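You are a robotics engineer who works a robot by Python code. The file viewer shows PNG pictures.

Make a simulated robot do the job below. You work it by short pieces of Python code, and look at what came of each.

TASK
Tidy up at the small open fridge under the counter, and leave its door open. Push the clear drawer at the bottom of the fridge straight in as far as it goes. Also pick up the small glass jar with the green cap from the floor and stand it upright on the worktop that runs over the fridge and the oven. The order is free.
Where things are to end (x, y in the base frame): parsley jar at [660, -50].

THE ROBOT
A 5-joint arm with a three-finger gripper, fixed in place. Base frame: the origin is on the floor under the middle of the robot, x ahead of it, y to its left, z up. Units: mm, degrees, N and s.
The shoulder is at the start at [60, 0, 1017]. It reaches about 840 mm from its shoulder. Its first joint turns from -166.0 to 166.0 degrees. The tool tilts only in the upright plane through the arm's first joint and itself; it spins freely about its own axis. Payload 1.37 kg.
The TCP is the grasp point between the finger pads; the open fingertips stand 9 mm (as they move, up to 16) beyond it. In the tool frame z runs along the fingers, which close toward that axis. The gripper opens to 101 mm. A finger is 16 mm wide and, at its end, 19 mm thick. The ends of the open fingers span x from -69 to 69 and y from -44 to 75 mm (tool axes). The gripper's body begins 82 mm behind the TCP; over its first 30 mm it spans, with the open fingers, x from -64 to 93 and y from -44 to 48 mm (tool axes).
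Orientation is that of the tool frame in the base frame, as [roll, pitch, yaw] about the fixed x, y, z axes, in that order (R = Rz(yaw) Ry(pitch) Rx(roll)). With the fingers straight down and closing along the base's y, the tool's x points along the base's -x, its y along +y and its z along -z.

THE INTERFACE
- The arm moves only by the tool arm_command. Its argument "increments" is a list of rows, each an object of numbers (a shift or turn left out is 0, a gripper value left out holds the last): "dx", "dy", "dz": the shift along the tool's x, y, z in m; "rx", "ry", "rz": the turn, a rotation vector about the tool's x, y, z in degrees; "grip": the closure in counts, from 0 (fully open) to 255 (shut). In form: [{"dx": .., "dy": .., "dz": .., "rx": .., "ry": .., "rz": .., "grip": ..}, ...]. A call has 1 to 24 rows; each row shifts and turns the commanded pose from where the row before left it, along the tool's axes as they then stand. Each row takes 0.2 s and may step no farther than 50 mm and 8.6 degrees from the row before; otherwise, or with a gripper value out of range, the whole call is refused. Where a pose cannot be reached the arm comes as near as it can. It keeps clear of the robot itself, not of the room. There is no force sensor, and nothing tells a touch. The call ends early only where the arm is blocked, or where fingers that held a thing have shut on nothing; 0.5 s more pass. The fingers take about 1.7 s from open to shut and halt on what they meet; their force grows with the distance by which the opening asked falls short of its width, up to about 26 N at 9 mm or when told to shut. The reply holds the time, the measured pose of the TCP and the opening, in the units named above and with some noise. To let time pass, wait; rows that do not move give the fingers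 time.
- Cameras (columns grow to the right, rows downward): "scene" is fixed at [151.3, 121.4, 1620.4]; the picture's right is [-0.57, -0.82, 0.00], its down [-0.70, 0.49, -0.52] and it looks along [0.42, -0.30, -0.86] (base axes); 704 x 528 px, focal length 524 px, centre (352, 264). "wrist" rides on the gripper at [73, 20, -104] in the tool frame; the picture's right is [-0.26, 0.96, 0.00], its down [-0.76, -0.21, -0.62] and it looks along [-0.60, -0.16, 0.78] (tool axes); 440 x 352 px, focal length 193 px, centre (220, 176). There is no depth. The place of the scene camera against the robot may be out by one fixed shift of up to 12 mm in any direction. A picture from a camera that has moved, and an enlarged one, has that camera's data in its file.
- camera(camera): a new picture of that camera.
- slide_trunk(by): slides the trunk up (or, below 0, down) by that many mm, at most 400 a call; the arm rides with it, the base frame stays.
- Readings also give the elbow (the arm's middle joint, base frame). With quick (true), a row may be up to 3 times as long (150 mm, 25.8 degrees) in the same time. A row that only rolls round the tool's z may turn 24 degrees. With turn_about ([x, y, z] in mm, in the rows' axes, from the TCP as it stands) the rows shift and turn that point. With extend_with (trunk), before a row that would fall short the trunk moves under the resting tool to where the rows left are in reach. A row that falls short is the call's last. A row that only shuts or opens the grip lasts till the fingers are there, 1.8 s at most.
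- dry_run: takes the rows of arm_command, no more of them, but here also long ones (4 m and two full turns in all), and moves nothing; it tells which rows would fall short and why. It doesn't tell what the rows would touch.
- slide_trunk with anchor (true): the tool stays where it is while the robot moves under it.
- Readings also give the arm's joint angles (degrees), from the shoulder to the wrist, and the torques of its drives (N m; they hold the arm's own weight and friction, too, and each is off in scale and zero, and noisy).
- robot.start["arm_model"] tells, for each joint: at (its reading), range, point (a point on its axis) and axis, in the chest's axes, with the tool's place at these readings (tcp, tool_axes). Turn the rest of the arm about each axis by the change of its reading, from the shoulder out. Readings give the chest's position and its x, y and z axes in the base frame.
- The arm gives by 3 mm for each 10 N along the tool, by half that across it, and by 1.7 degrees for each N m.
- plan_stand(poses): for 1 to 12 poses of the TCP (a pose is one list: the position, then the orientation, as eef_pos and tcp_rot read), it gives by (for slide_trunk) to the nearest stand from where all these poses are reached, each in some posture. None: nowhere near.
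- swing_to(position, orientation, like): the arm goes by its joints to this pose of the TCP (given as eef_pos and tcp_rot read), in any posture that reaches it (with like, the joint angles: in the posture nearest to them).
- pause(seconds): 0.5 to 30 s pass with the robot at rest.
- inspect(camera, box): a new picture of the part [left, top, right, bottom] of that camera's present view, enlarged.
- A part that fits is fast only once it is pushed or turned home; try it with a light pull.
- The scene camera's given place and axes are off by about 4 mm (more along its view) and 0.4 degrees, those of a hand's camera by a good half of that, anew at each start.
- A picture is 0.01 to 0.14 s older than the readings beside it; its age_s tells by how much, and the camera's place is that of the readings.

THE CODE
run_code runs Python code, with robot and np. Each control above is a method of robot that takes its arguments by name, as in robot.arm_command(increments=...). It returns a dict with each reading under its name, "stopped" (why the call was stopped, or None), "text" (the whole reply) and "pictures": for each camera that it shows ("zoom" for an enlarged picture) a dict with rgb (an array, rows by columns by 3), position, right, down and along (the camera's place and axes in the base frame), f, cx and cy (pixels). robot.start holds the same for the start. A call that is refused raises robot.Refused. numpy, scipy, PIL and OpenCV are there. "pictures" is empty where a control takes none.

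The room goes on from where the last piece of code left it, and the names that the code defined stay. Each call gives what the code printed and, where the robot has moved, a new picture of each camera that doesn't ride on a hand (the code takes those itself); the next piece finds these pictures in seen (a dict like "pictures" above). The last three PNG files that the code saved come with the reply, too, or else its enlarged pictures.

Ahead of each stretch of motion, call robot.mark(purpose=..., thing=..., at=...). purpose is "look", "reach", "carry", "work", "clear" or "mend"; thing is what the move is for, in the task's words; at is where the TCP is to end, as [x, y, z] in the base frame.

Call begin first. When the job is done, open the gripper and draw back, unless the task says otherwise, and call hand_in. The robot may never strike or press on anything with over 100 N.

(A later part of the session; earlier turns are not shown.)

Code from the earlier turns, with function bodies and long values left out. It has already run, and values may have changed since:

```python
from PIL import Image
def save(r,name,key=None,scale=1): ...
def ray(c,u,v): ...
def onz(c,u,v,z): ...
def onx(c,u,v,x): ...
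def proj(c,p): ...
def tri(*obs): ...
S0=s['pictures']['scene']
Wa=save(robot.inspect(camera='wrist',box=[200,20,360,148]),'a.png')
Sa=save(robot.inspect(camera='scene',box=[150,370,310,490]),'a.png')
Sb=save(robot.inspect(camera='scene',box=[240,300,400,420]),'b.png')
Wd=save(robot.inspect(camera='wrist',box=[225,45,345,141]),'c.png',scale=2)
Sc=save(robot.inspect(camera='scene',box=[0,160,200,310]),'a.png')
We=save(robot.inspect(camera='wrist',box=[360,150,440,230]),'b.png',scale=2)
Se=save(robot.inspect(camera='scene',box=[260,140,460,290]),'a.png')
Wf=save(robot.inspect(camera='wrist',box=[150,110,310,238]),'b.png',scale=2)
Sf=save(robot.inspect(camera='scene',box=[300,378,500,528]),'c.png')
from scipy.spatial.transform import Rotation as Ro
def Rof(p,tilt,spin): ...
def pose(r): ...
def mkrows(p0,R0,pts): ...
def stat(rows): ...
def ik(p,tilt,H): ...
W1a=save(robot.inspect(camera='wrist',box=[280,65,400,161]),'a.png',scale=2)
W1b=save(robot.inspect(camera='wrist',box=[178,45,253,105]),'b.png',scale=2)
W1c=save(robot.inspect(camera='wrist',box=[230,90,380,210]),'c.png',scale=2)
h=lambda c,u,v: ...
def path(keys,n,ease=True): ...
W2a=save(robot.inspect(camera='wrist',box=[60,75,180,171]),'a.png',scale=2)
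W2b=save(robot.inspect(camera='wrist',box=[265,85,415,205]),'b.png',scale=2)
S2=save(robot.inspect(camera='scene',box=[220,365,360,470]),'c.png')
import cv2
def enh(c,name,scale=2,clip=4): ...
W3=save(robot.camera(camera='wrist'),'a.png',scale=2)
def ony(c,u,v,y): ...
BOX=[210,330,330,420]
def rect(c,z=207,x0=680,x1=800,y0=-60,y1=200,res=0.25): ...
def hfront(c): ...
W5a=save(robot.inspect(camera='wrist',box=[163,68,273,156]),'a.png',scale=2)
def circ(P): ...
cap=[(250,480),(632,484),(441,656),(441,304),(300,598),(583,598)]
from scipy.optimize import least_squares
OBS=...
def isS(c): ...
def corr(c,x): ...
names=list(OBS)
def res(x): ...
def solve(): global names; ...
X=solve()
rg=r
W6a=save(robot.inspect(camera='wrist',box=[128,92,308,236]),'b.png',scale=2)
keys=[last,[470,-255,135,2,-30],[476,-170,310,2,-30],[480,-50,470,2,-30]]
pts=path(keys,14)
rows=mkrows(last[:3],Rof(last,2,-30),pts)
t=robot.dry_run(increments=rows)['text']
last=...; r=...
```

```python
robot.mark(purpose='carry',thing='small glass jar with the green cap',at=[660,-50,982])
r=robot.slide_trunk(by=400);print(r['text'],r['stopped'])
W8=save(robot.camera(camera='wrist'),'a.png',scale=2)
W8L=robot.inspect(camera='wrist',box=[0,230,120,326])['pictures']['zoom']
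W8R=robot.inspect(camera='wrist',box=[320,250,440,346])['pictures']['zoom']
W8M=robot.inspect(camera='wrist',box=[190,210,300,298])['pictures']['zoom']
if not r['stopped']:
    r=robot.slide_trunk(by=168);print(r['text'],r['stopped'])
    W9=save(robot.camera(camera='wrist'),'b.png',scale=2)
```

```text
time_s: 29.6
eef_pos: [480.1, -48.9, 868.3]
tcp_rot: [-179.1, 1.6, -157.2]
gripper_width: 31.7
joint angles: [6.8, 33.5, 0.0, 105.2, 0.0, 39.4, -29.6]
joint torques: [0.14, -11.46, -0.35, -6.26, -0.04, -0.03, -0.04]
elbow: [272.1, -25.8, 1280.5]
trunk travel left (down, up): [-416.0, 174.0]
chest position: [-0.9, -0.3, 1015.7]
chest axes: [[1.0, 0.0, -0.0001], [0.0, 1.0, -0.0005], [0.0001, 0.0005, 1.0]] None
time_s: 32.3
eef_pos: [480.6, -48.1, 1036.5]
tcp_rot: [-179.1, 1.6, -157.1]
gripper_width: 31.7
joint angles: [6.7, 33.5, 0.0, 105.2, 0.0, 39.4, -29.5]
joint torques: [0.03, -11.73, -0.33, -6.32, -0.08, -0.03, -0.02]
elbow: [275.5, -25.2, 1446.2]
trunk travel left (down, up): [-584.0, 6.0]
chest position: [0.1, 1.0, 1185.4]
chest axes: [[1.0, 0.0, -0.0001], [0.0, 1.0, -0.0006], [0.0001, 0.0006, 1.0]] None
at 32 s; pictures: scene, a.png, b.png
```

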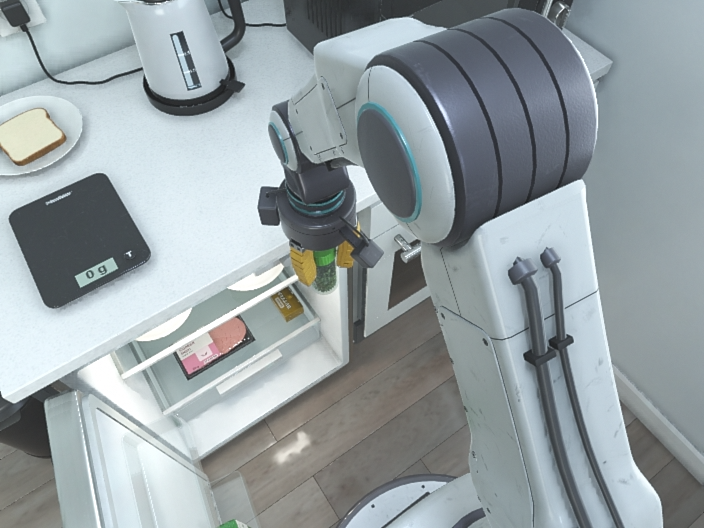

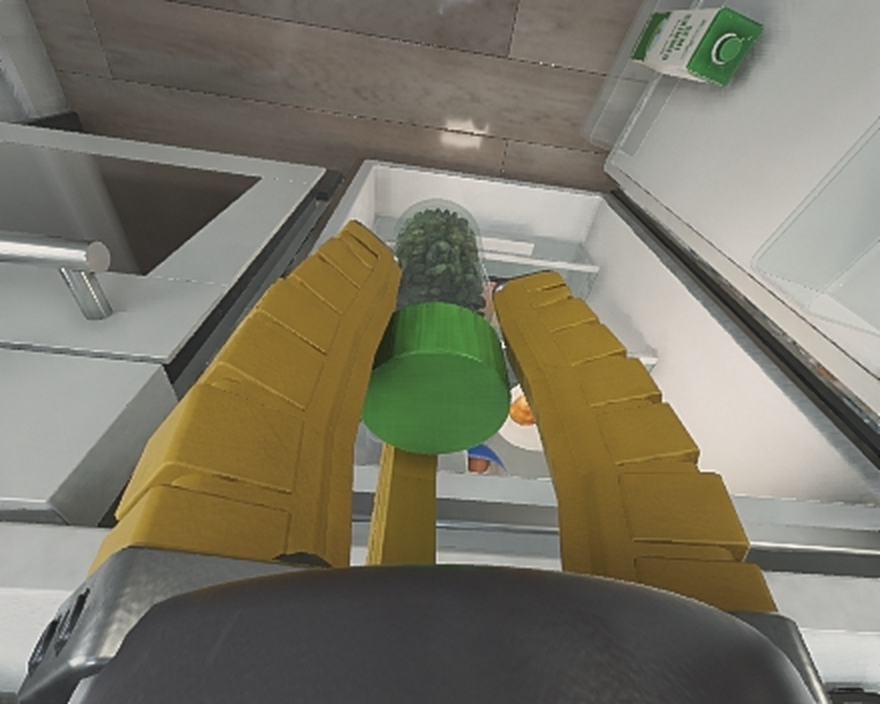

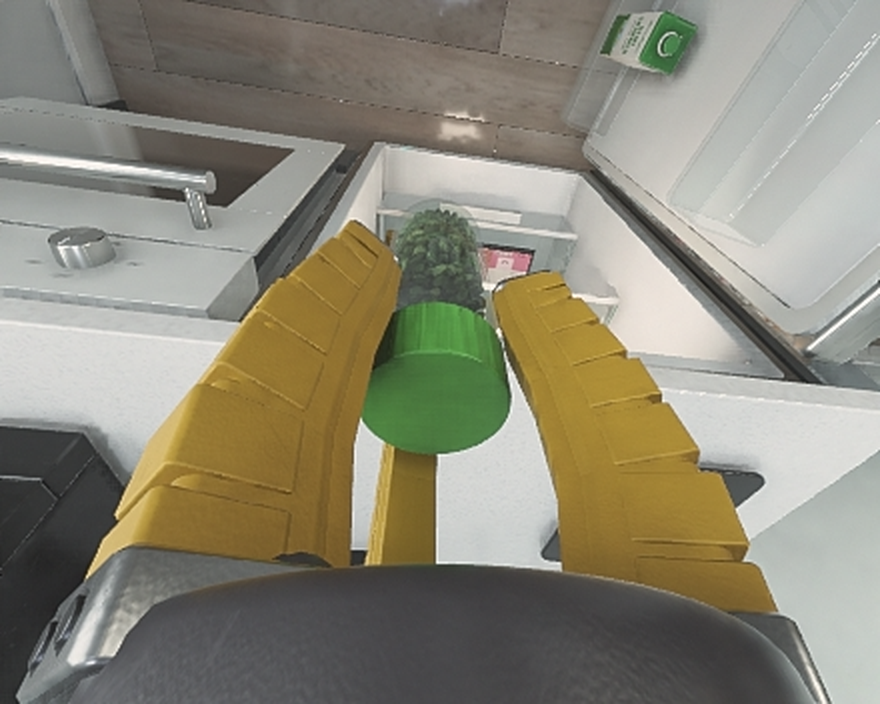

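```python
W9L=robot.inspect(camera='wrist',box=[0,110,120,206])['pictures']['zoom']
W9R=robot.inspect(camera='wrist',box=[320,160,440,256])['pictures']['zoom']
def sv(cs,name):
    im=np.vstack([c['rgb'] for c in cs]);Image.fromarray(cv2.resize(im,None,fx=2,fy=2,interpolation=cv2.INTER_CUBIC)).save(name)
sv([W8L],'a.png');sv([W8R],'b.png');sv([W9L,W9R],'c.png')
```

```text
at 32 s; pictures: a.png, b.png, c.png
```

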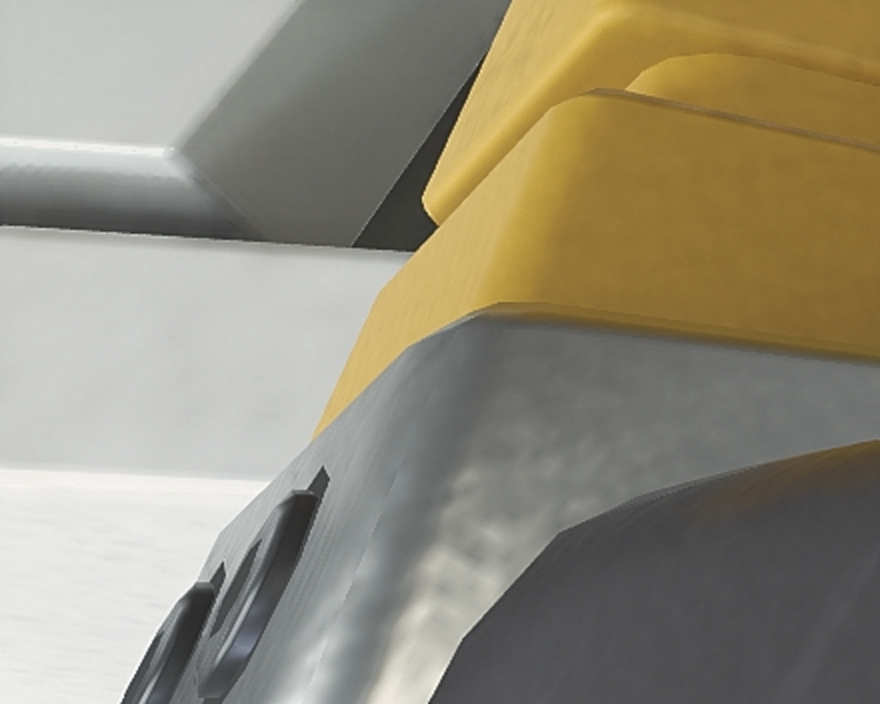

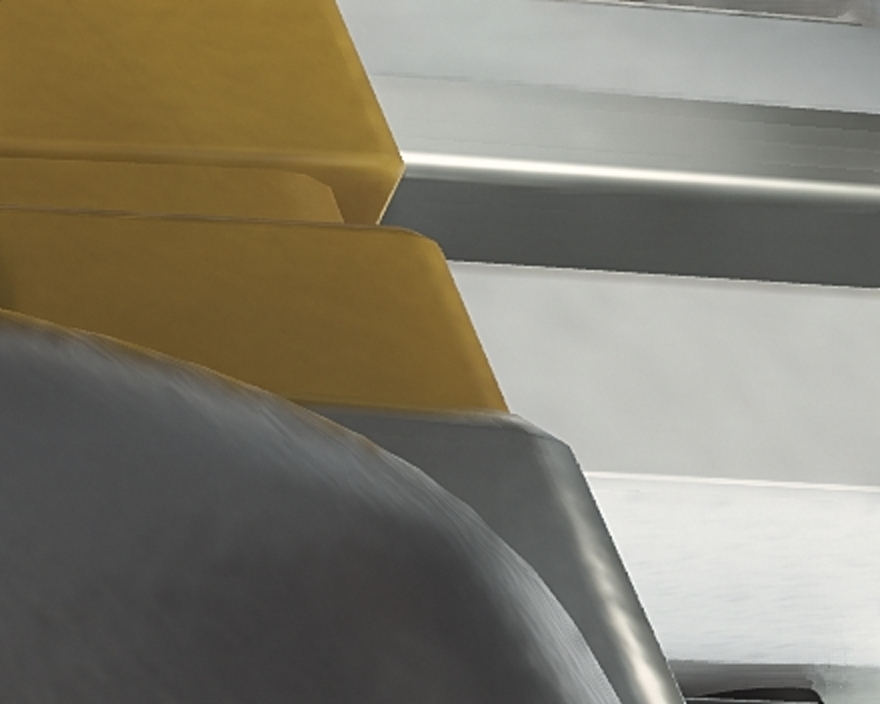

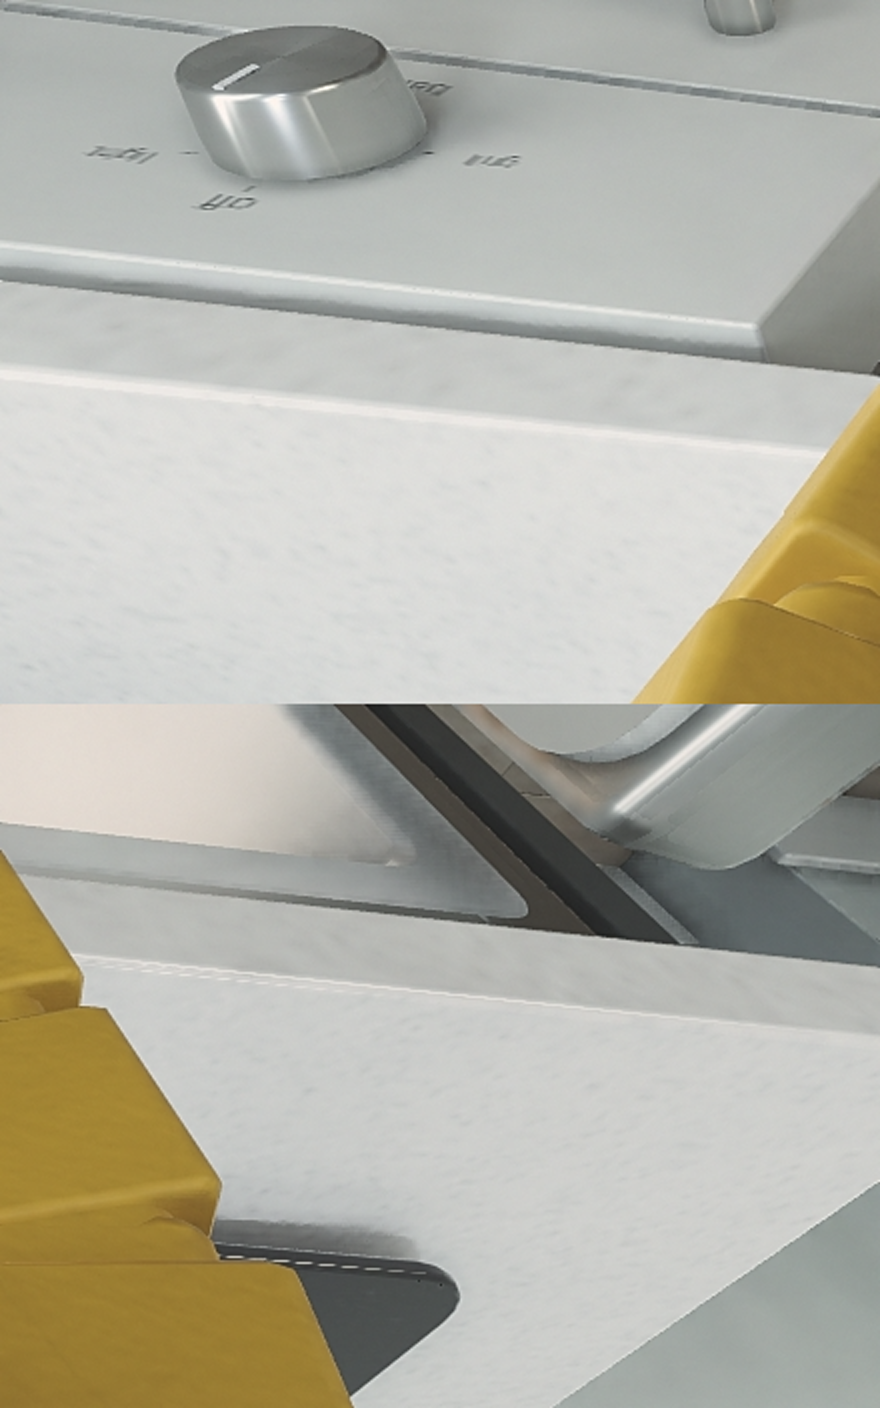

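```python
def edge(obs,x=None):
    A=[];b=[]
    for c,u,v in obs:
        o,d=ray(corr(c,x) if x is not None else c,u,v);n=np.array([-d[2],d[0]]);n/=np.linalg.norm(n)
        A.append(n);b.append(n@o[[0,2]])
    A=np.array(A);b=np.array(b);p=np.linalg.lstsq(A,b,rcond=None)[0];return p.round(1),(A@p-b).round(1)
top=[h(W8L,100,480),h(W8R,750,484),h(W9L,100,382),h(W9L,700,440),h(W9R,200,970-704),h(W9R,750,1024-704),h(Wf,45,400),h(Wf,870,218)]
bot=[h(W8L,100,231),h(W8R,750,279),h(W9L,100,290),h(W9L,700,355),h(W9R,200,892-704),h(W9R,750,953-704)]
for x in (None,X): print(edge(top,x),edge(bot,x))
print(edge(top+[(Se,0,425),(Se,590,80)],X))
foot=[(443,36),(380,52),(345,92),(510,57),(543,100)]
print(circ([onz(*h(W6a,*q),1) for q in foot]),onz(*h(W6a,443,36),1),rg['eef_pos'],W6a['position'])
cap=[(441,408),(441,662),(624,535),(280,610),(570,622),(340,428),(560,440)]
for z in (100,104,108): print(z,circ([onz(*h(W6a,*q),z) for q in cap]))
for z in (1000,985,1040,1050): print(z,ik([660,-50,z],2,1185),ik([650,-50,z],2,1185))
print('kettle',onz(S0,195,114,912),onz(S0,244,88,930))
```

```text
(array([608.6, 912.7]), array([-0.4,  0.4, -0.9,  0. ,  0.1,  0.9,  0.2, -0.3])) (array([608. , 885.5]), array([-0.1,  0.1, -0.2, -0.1,  0.3,  0. ]))
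(array([609.8, 910.7]), array([-0.4,  0.5, -1. , -0.1, -0.2,  0.6,  0.7, -0.1])) (array([609.6, 883.3]), array([-0.1,  0.1, -0.1, -0. ,  0.2, -0.1]))
(array([606.9, 912.3]), array([ 0.4,  1.2, -2.1, -1.2, -1.3, -0.5, -0.8, -1.5,  6.5, -0.2]))
(array([ 472.4, -261.2]), np.float64(42.3)) [ 452.51560982 -254.65048557    1.        ] [471.3, -258.8, 72.5] [ 397.7 -234.6  174.7]
100 (array([ 478.1, -262.7]), np.float64(44.4))
104 (array([ 473.8, -261.2]), np.float64(42.1))
108 (array([ 469.4, -259.7]), np.float64(39.7))
1000 (array([70.4, 33.7, 73.9]), 596) (array([66.4, 42.6, 68.9]), 586)
985 (array([71.4, 34.8, 71.8]), 595) (array([67.6, 43.4, 67. ]), 585)
1040 (array([69.2, 27.7, 81.1]), 601) (array([64.3, 38.7, 75. ]), 591)
1050 (array([69.5, 25. , 83.5]), 602) (array([63.9, 37.3, 76.8]), 592)
kettle [948.6333839  -67.95429554 912.        ] [ 938.87101448 -172.24080883  930.        ]
at 32 s; pictures: none, as the robot has not moved
```

```python
last=[480.6,-49.3,1037.3,2,-30]
keys=[last,[590,-49.5,1033,2,-30],[645,-49.5,1018,2,-30],[659,-49.5,1000,2,-30]]
pts=[list(q) for q in path(keys,9)]+[[659,-49.5,z,2,-30] for z in (993,988,985)]
rows=mkrows(last[:3],Rof(last,2,-30),pts);print(stat(rows))
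t=robot.dry_run(increments=rows)['text'];print(t)
if t.startswith('every row'):
    robot.mark(purpose='carry',thing='small glass jar with the green cap',at=[659,-50,983])
    r=robot.arm_command(increments=rows);print(r['text'],r['stopped']);last=pts[-1]
    Wa10=save(robot.inspect(camera='wrist',box=[128,92,308,236]),'a.png',scale=2)
    S10=save(robot.inspect(camera='scene',box=[200,150,333,250]),'c.png')
```

```text
[(9, 0.1), (18, 0.3), (27, 0.3), (27, 0.3), (27, 0.3), (28, 0.3), (27, 0.2), (17, 0.1), (10, 0.0), (7, 0.0), (5, 0.0), (3, 0.0)]
every row is in reach
time_s: 35.8
eef_pos: [660.2, -50.3, 984.9]
tcp_rot: [-179.1, 1.5, -154.8]
gripper_width: 31.7
joint angles: [4.9, 71.2, 0.0, 34.9, 0.0, 72.0, -30.1]
joint torques: [-0.05, -16.3, -0.36, -7.92, -0.05, -0.03, 0.06]
elbow: [389.3, -26.8, 1260.2]
joints allow a turn about the tool's z of: [200.0, -140.0]
trunk travel left (down, up): [-584.0, 6.0]
chest position: [1.5, -0.8, 1183.8]
chest axes: [[1.0, 0.0, -0.0006], [0.0, 1.0, -0.0005], [0.0006, 0.0005, 1.0]] None
at 36 s; pictures: scene, a.png, c.png
```

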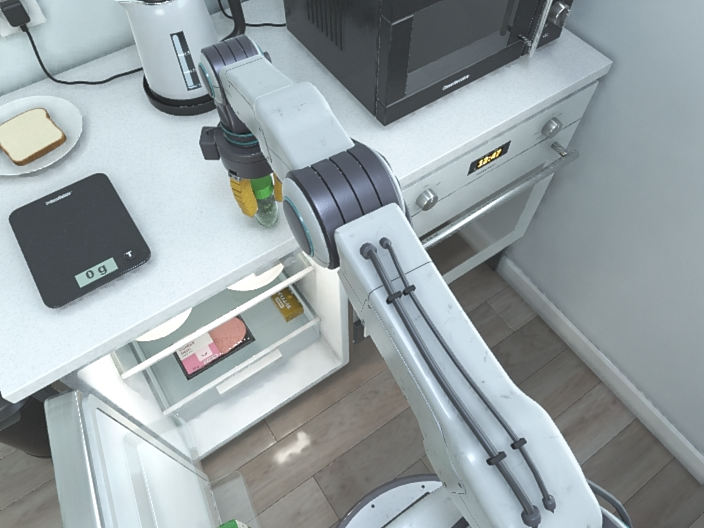

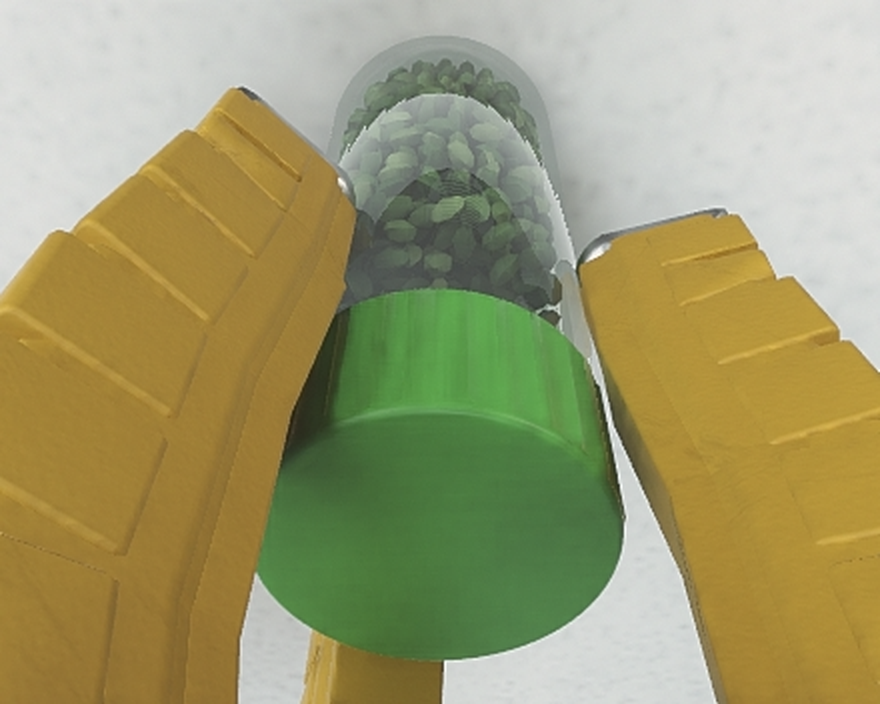

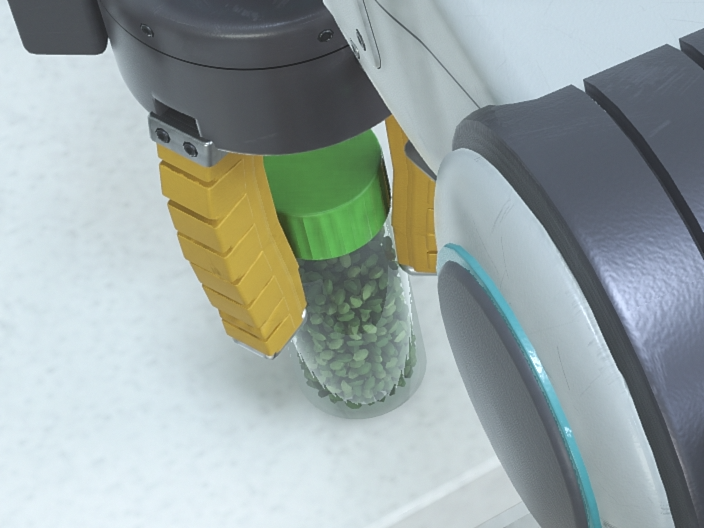

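```python
pts=[[659,-49.5,982,2,-30]]
r=robot.arm_command(increments=mkrows(last[:3],Rof(last,2,-30),pts));print(r['text'],r['stopped']);last=pts[-1]
S11=save(robot.inspect(camera='scene',box=[200,150,333,250]),'c.png')
g=lambda c,b:cv2.cvtColor(c['rgb'],cv2.COLOR_RGB2GRAY)[b[1]:b[3],b[0]:b[2]].astype('f4')
for b in ([310,280,410,400],[130,20,330,170]):
    a1,a2=g(S10,b),g(S11,b);print(cv2.phaseCorrelate(a1,a2,cv2.createHanningWindow(a1.shape[::-1],cv2.CV_32F)))
print(proj(S10,[660,-50,937])-proj(S10,[660,-50,940]))
```

```text
time_s: 36.5
eef_pos: [660.3, -50.5, 982.8]
tcp_rot: [-179.1, 1.5, -154.8]
gripper_width: 32.2
joint angles: [4.8, 71.5, 0.0, 34.9, 0.0, 71.7, -30.0]
joint torques: [-0.27, -16.21, -0.4, -6.8, -0.04, -0.12, 0.01]
elbow: [388.0, -28.7, 1260.6]
joints allow a turn about the tool's z of: [200.0, -140.0]
trunk travel left (down, up): [-584.0, 6.0]
chest position: [1.3, -0.8, 1183.9]
chest axes: [[1.0, 0.0, -0.0005], [0.0, 1.0, -0.0005], [0.0005, 0.0005, 1.0]] None
((-0.450907445960425, 6.778271978471196), 0.8664771792888641)
((0.13470232422930906, 8.720301801337627), 0.9400785359700521)
[1.47133086 5.92358743]
at 37 s; pictures: scene, c.png
```

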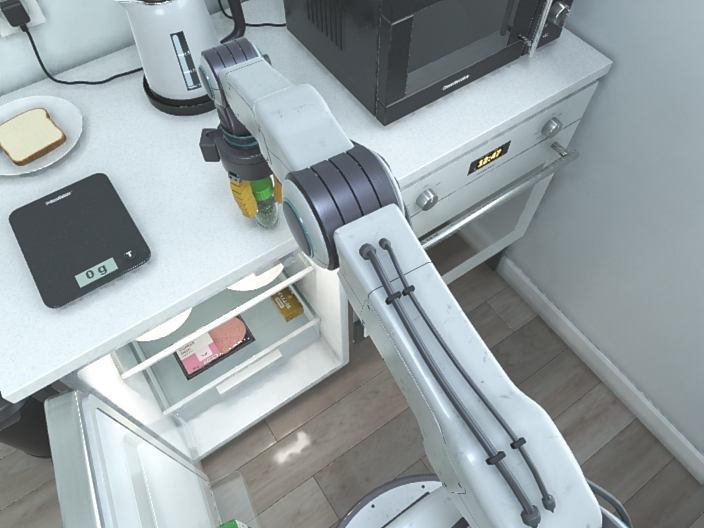

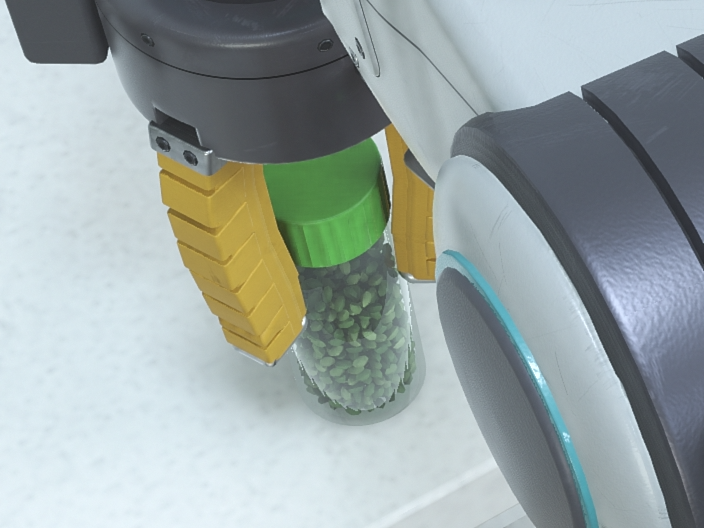

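```python
pts=[[659,-49.5,979,2,-30]]
r=robot.arm_command(increments=mkrows(last[:3],Rof(last,2,-30),pts));print(r['text'],r['stopped']);last=pts[-1]
S12=save(robot.inspect(camera='scene',box=[200,150,333,250]),'c.png')
for b in ([310,280,410,400],[130,20,330,170]):
    a1,a2=g(S11,b),g(S12,b);print(cv2.phaseCorrelate(a1,a2,cv2.createHanningWindow(a1.shape[::-1],cv2.CV_32F)))
```

```text
time_s: 37.0
eef_pos: [660.1, -50.8, 982.6]
tcp_rot: [-179.1, 1.5, -154.8]
gripper_width: 32.8
joint angles: [4.8, 71.6, 0.0, 34.8, 0.0, 71.7, -30.0]
joint torques: [-0.08, -13.24, -0.55, -5.8, -0.03, -0.23, 0.03]
elbow: [387.2, -26.8, 1257.1]
joints allow a turn about the tool's z of: [200.0, -140.0]
trunk travel left (down, up): [-584.0, 6.0]
chest position: [0.0, -0.4, 1185.0]
chest axes: [[1.0, 0.0, -0.0001], [0.0, 1.0, -0.0005], [0.0001, 0.0005, 1.0]] None
((0.7984251595938616, 0.19532245813153537), 0.976457529147466)
((0.9950877826207005, 0.6015970149837955), 0.8819320251464844)
at 37 s; pictures: scene, c.png
```

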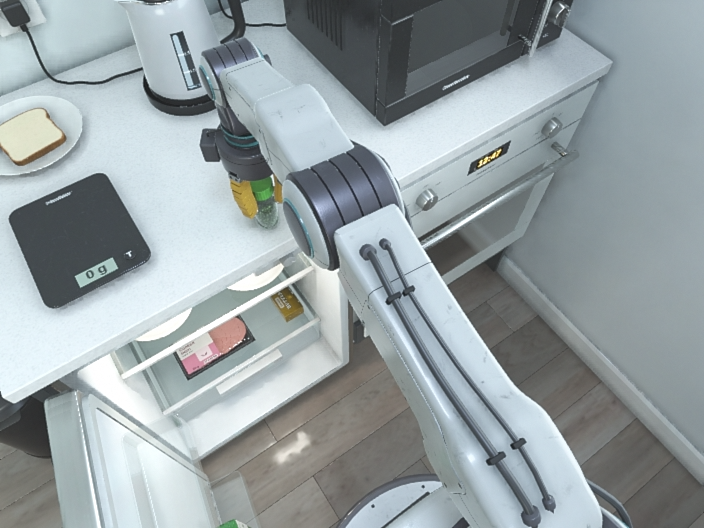

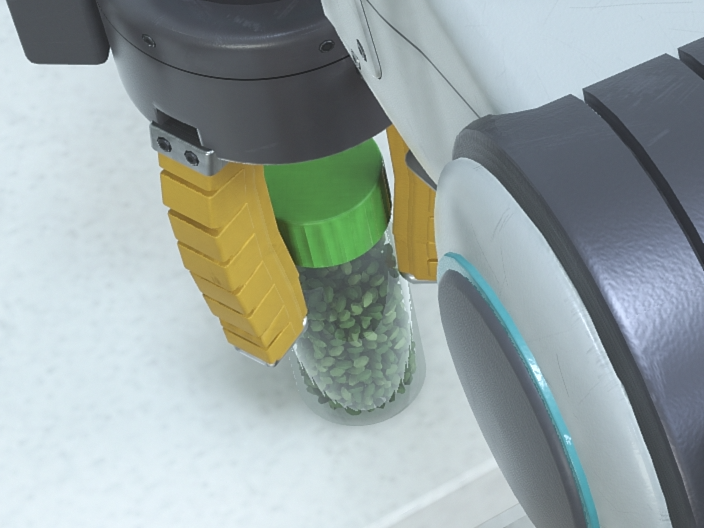

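```python
pts=[[659,-49.5,990,2,-30],[658,-49.5,1012,2.3,-30],[656,-49.5,1038,2.8,-30],[648,-49.5,1062,3,-30],[628,-49.5,1080,3,-30],[600,-49.5,1091,3,-30],[574,-49.5,1097,3,-30],[560,-49.5,1100,3,-30]]
rows=[{'grip':0}]+mkrows(last[:3],Rof(last,2,-30),pts)
t=robot.dry_run(increments=rows)['text'];print(t)
if t.startswith('every row'):
    robot.mark(purpose='clear',thing='small glass jar with the green cap',at=[560,-50,1100])
    r=robot.arm_command(increments=rows);print(r['text'],r['stopped']);last=pts[-1]
    W13=save(robot.camera(camera='wrist'),'a.png',scale=2)
    S13=save(robot.inspect(camera='scene',box=[200,150,333,250]),'b.png')
    Z=save(robot.inspect(camera='scene',box=BOX),'c.png');print(hfront(Z))
    print(proj(W13,[660,-50,1015])*2,proj(W13,[639,-50,911])*2)
```

```text
every row is in reach
time_s: 40.3
eef_pos: [559.9, -51.2, 1101.2]
tcp_rot: [-178.5, 2.5, -155.7]
gripper_width: 98.3
joint angles: [5.9, 38.9, 0.0, 78.4, 0.0, 59.8, -30.0]
joint torques: [0.31, -12.44, -0.35, -7.6, -0.03, 0.01, -0.03]
elbow: [300.6, -26.8, 1423.5]
joints allow a turn about the tool's z of: [200.0, -140.0]
trunk travel left (down, up): [-584.0, 6.0]
chest position: [0.1, -0.3, 1184.8]
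chest axes: [[1.0, 0.0, -0.0002], [0.0, 1.0, -0.0006], [0.0002, 0.0006, 1.0]] None
716.25
[418.99930842 370.07470413] [428.70363295 265.77487087]
at 40 s; pictures: scene, a.png, b.png, c.png
```

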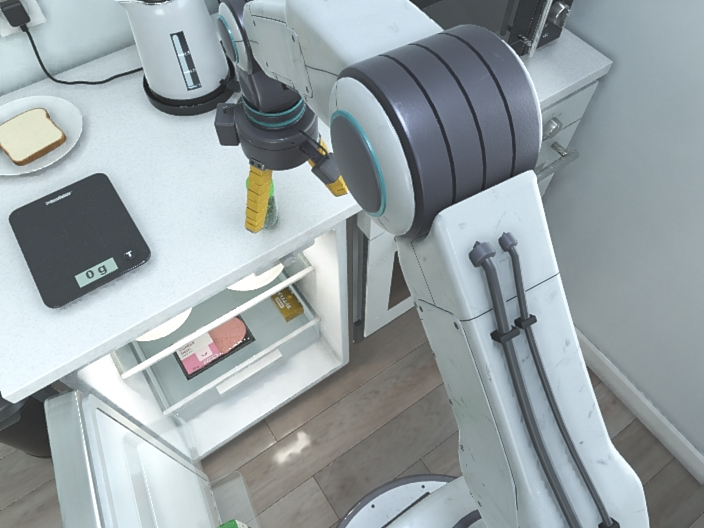

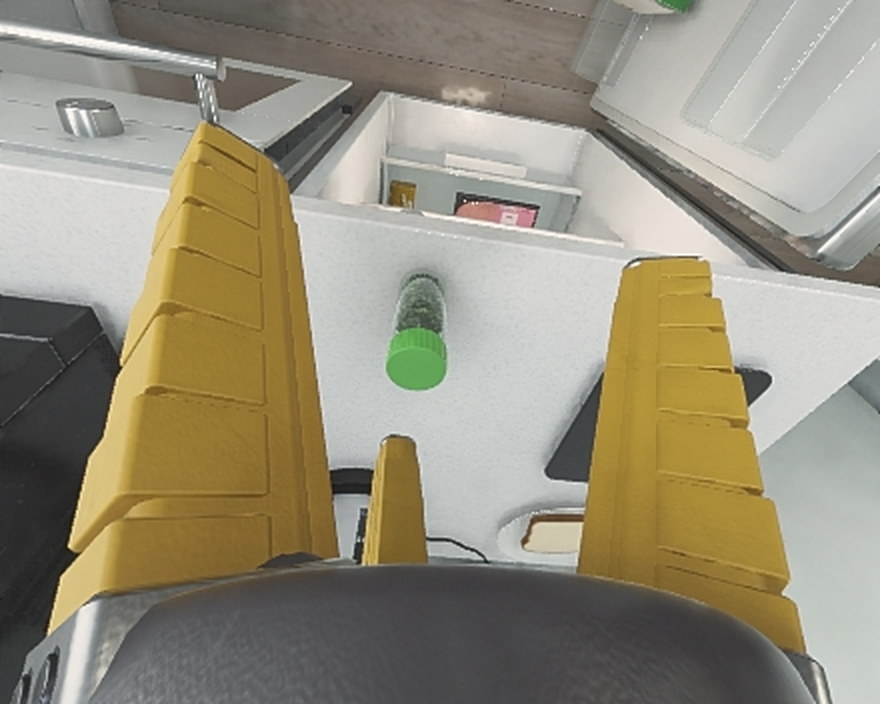

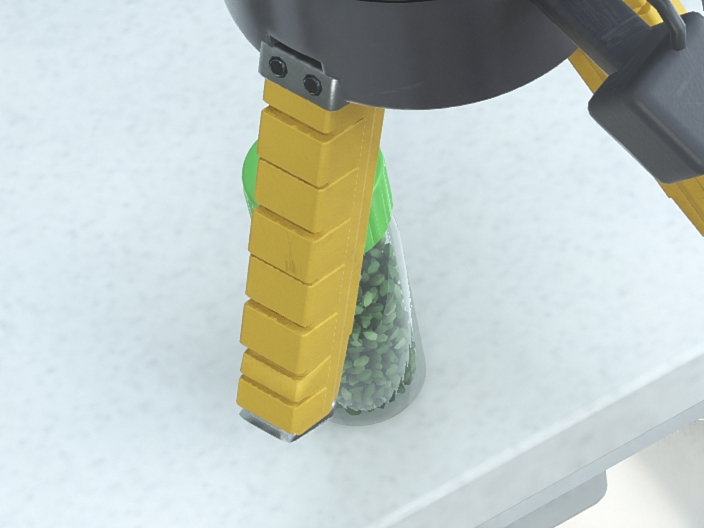

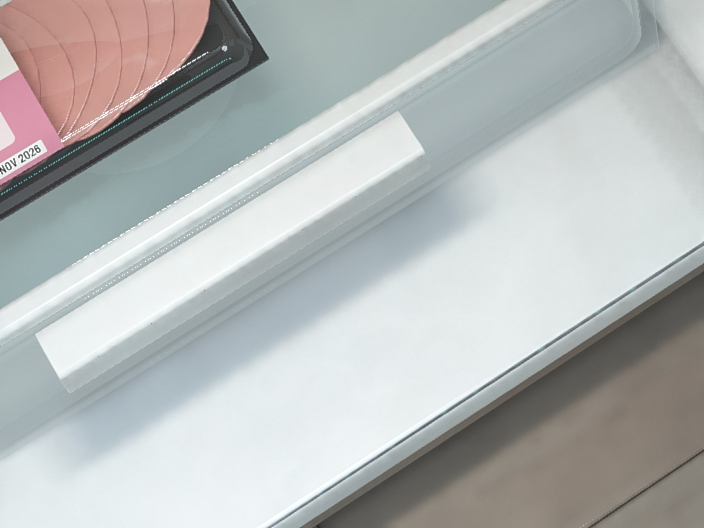

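Request:
hand_in()

```text
Handed in.
```

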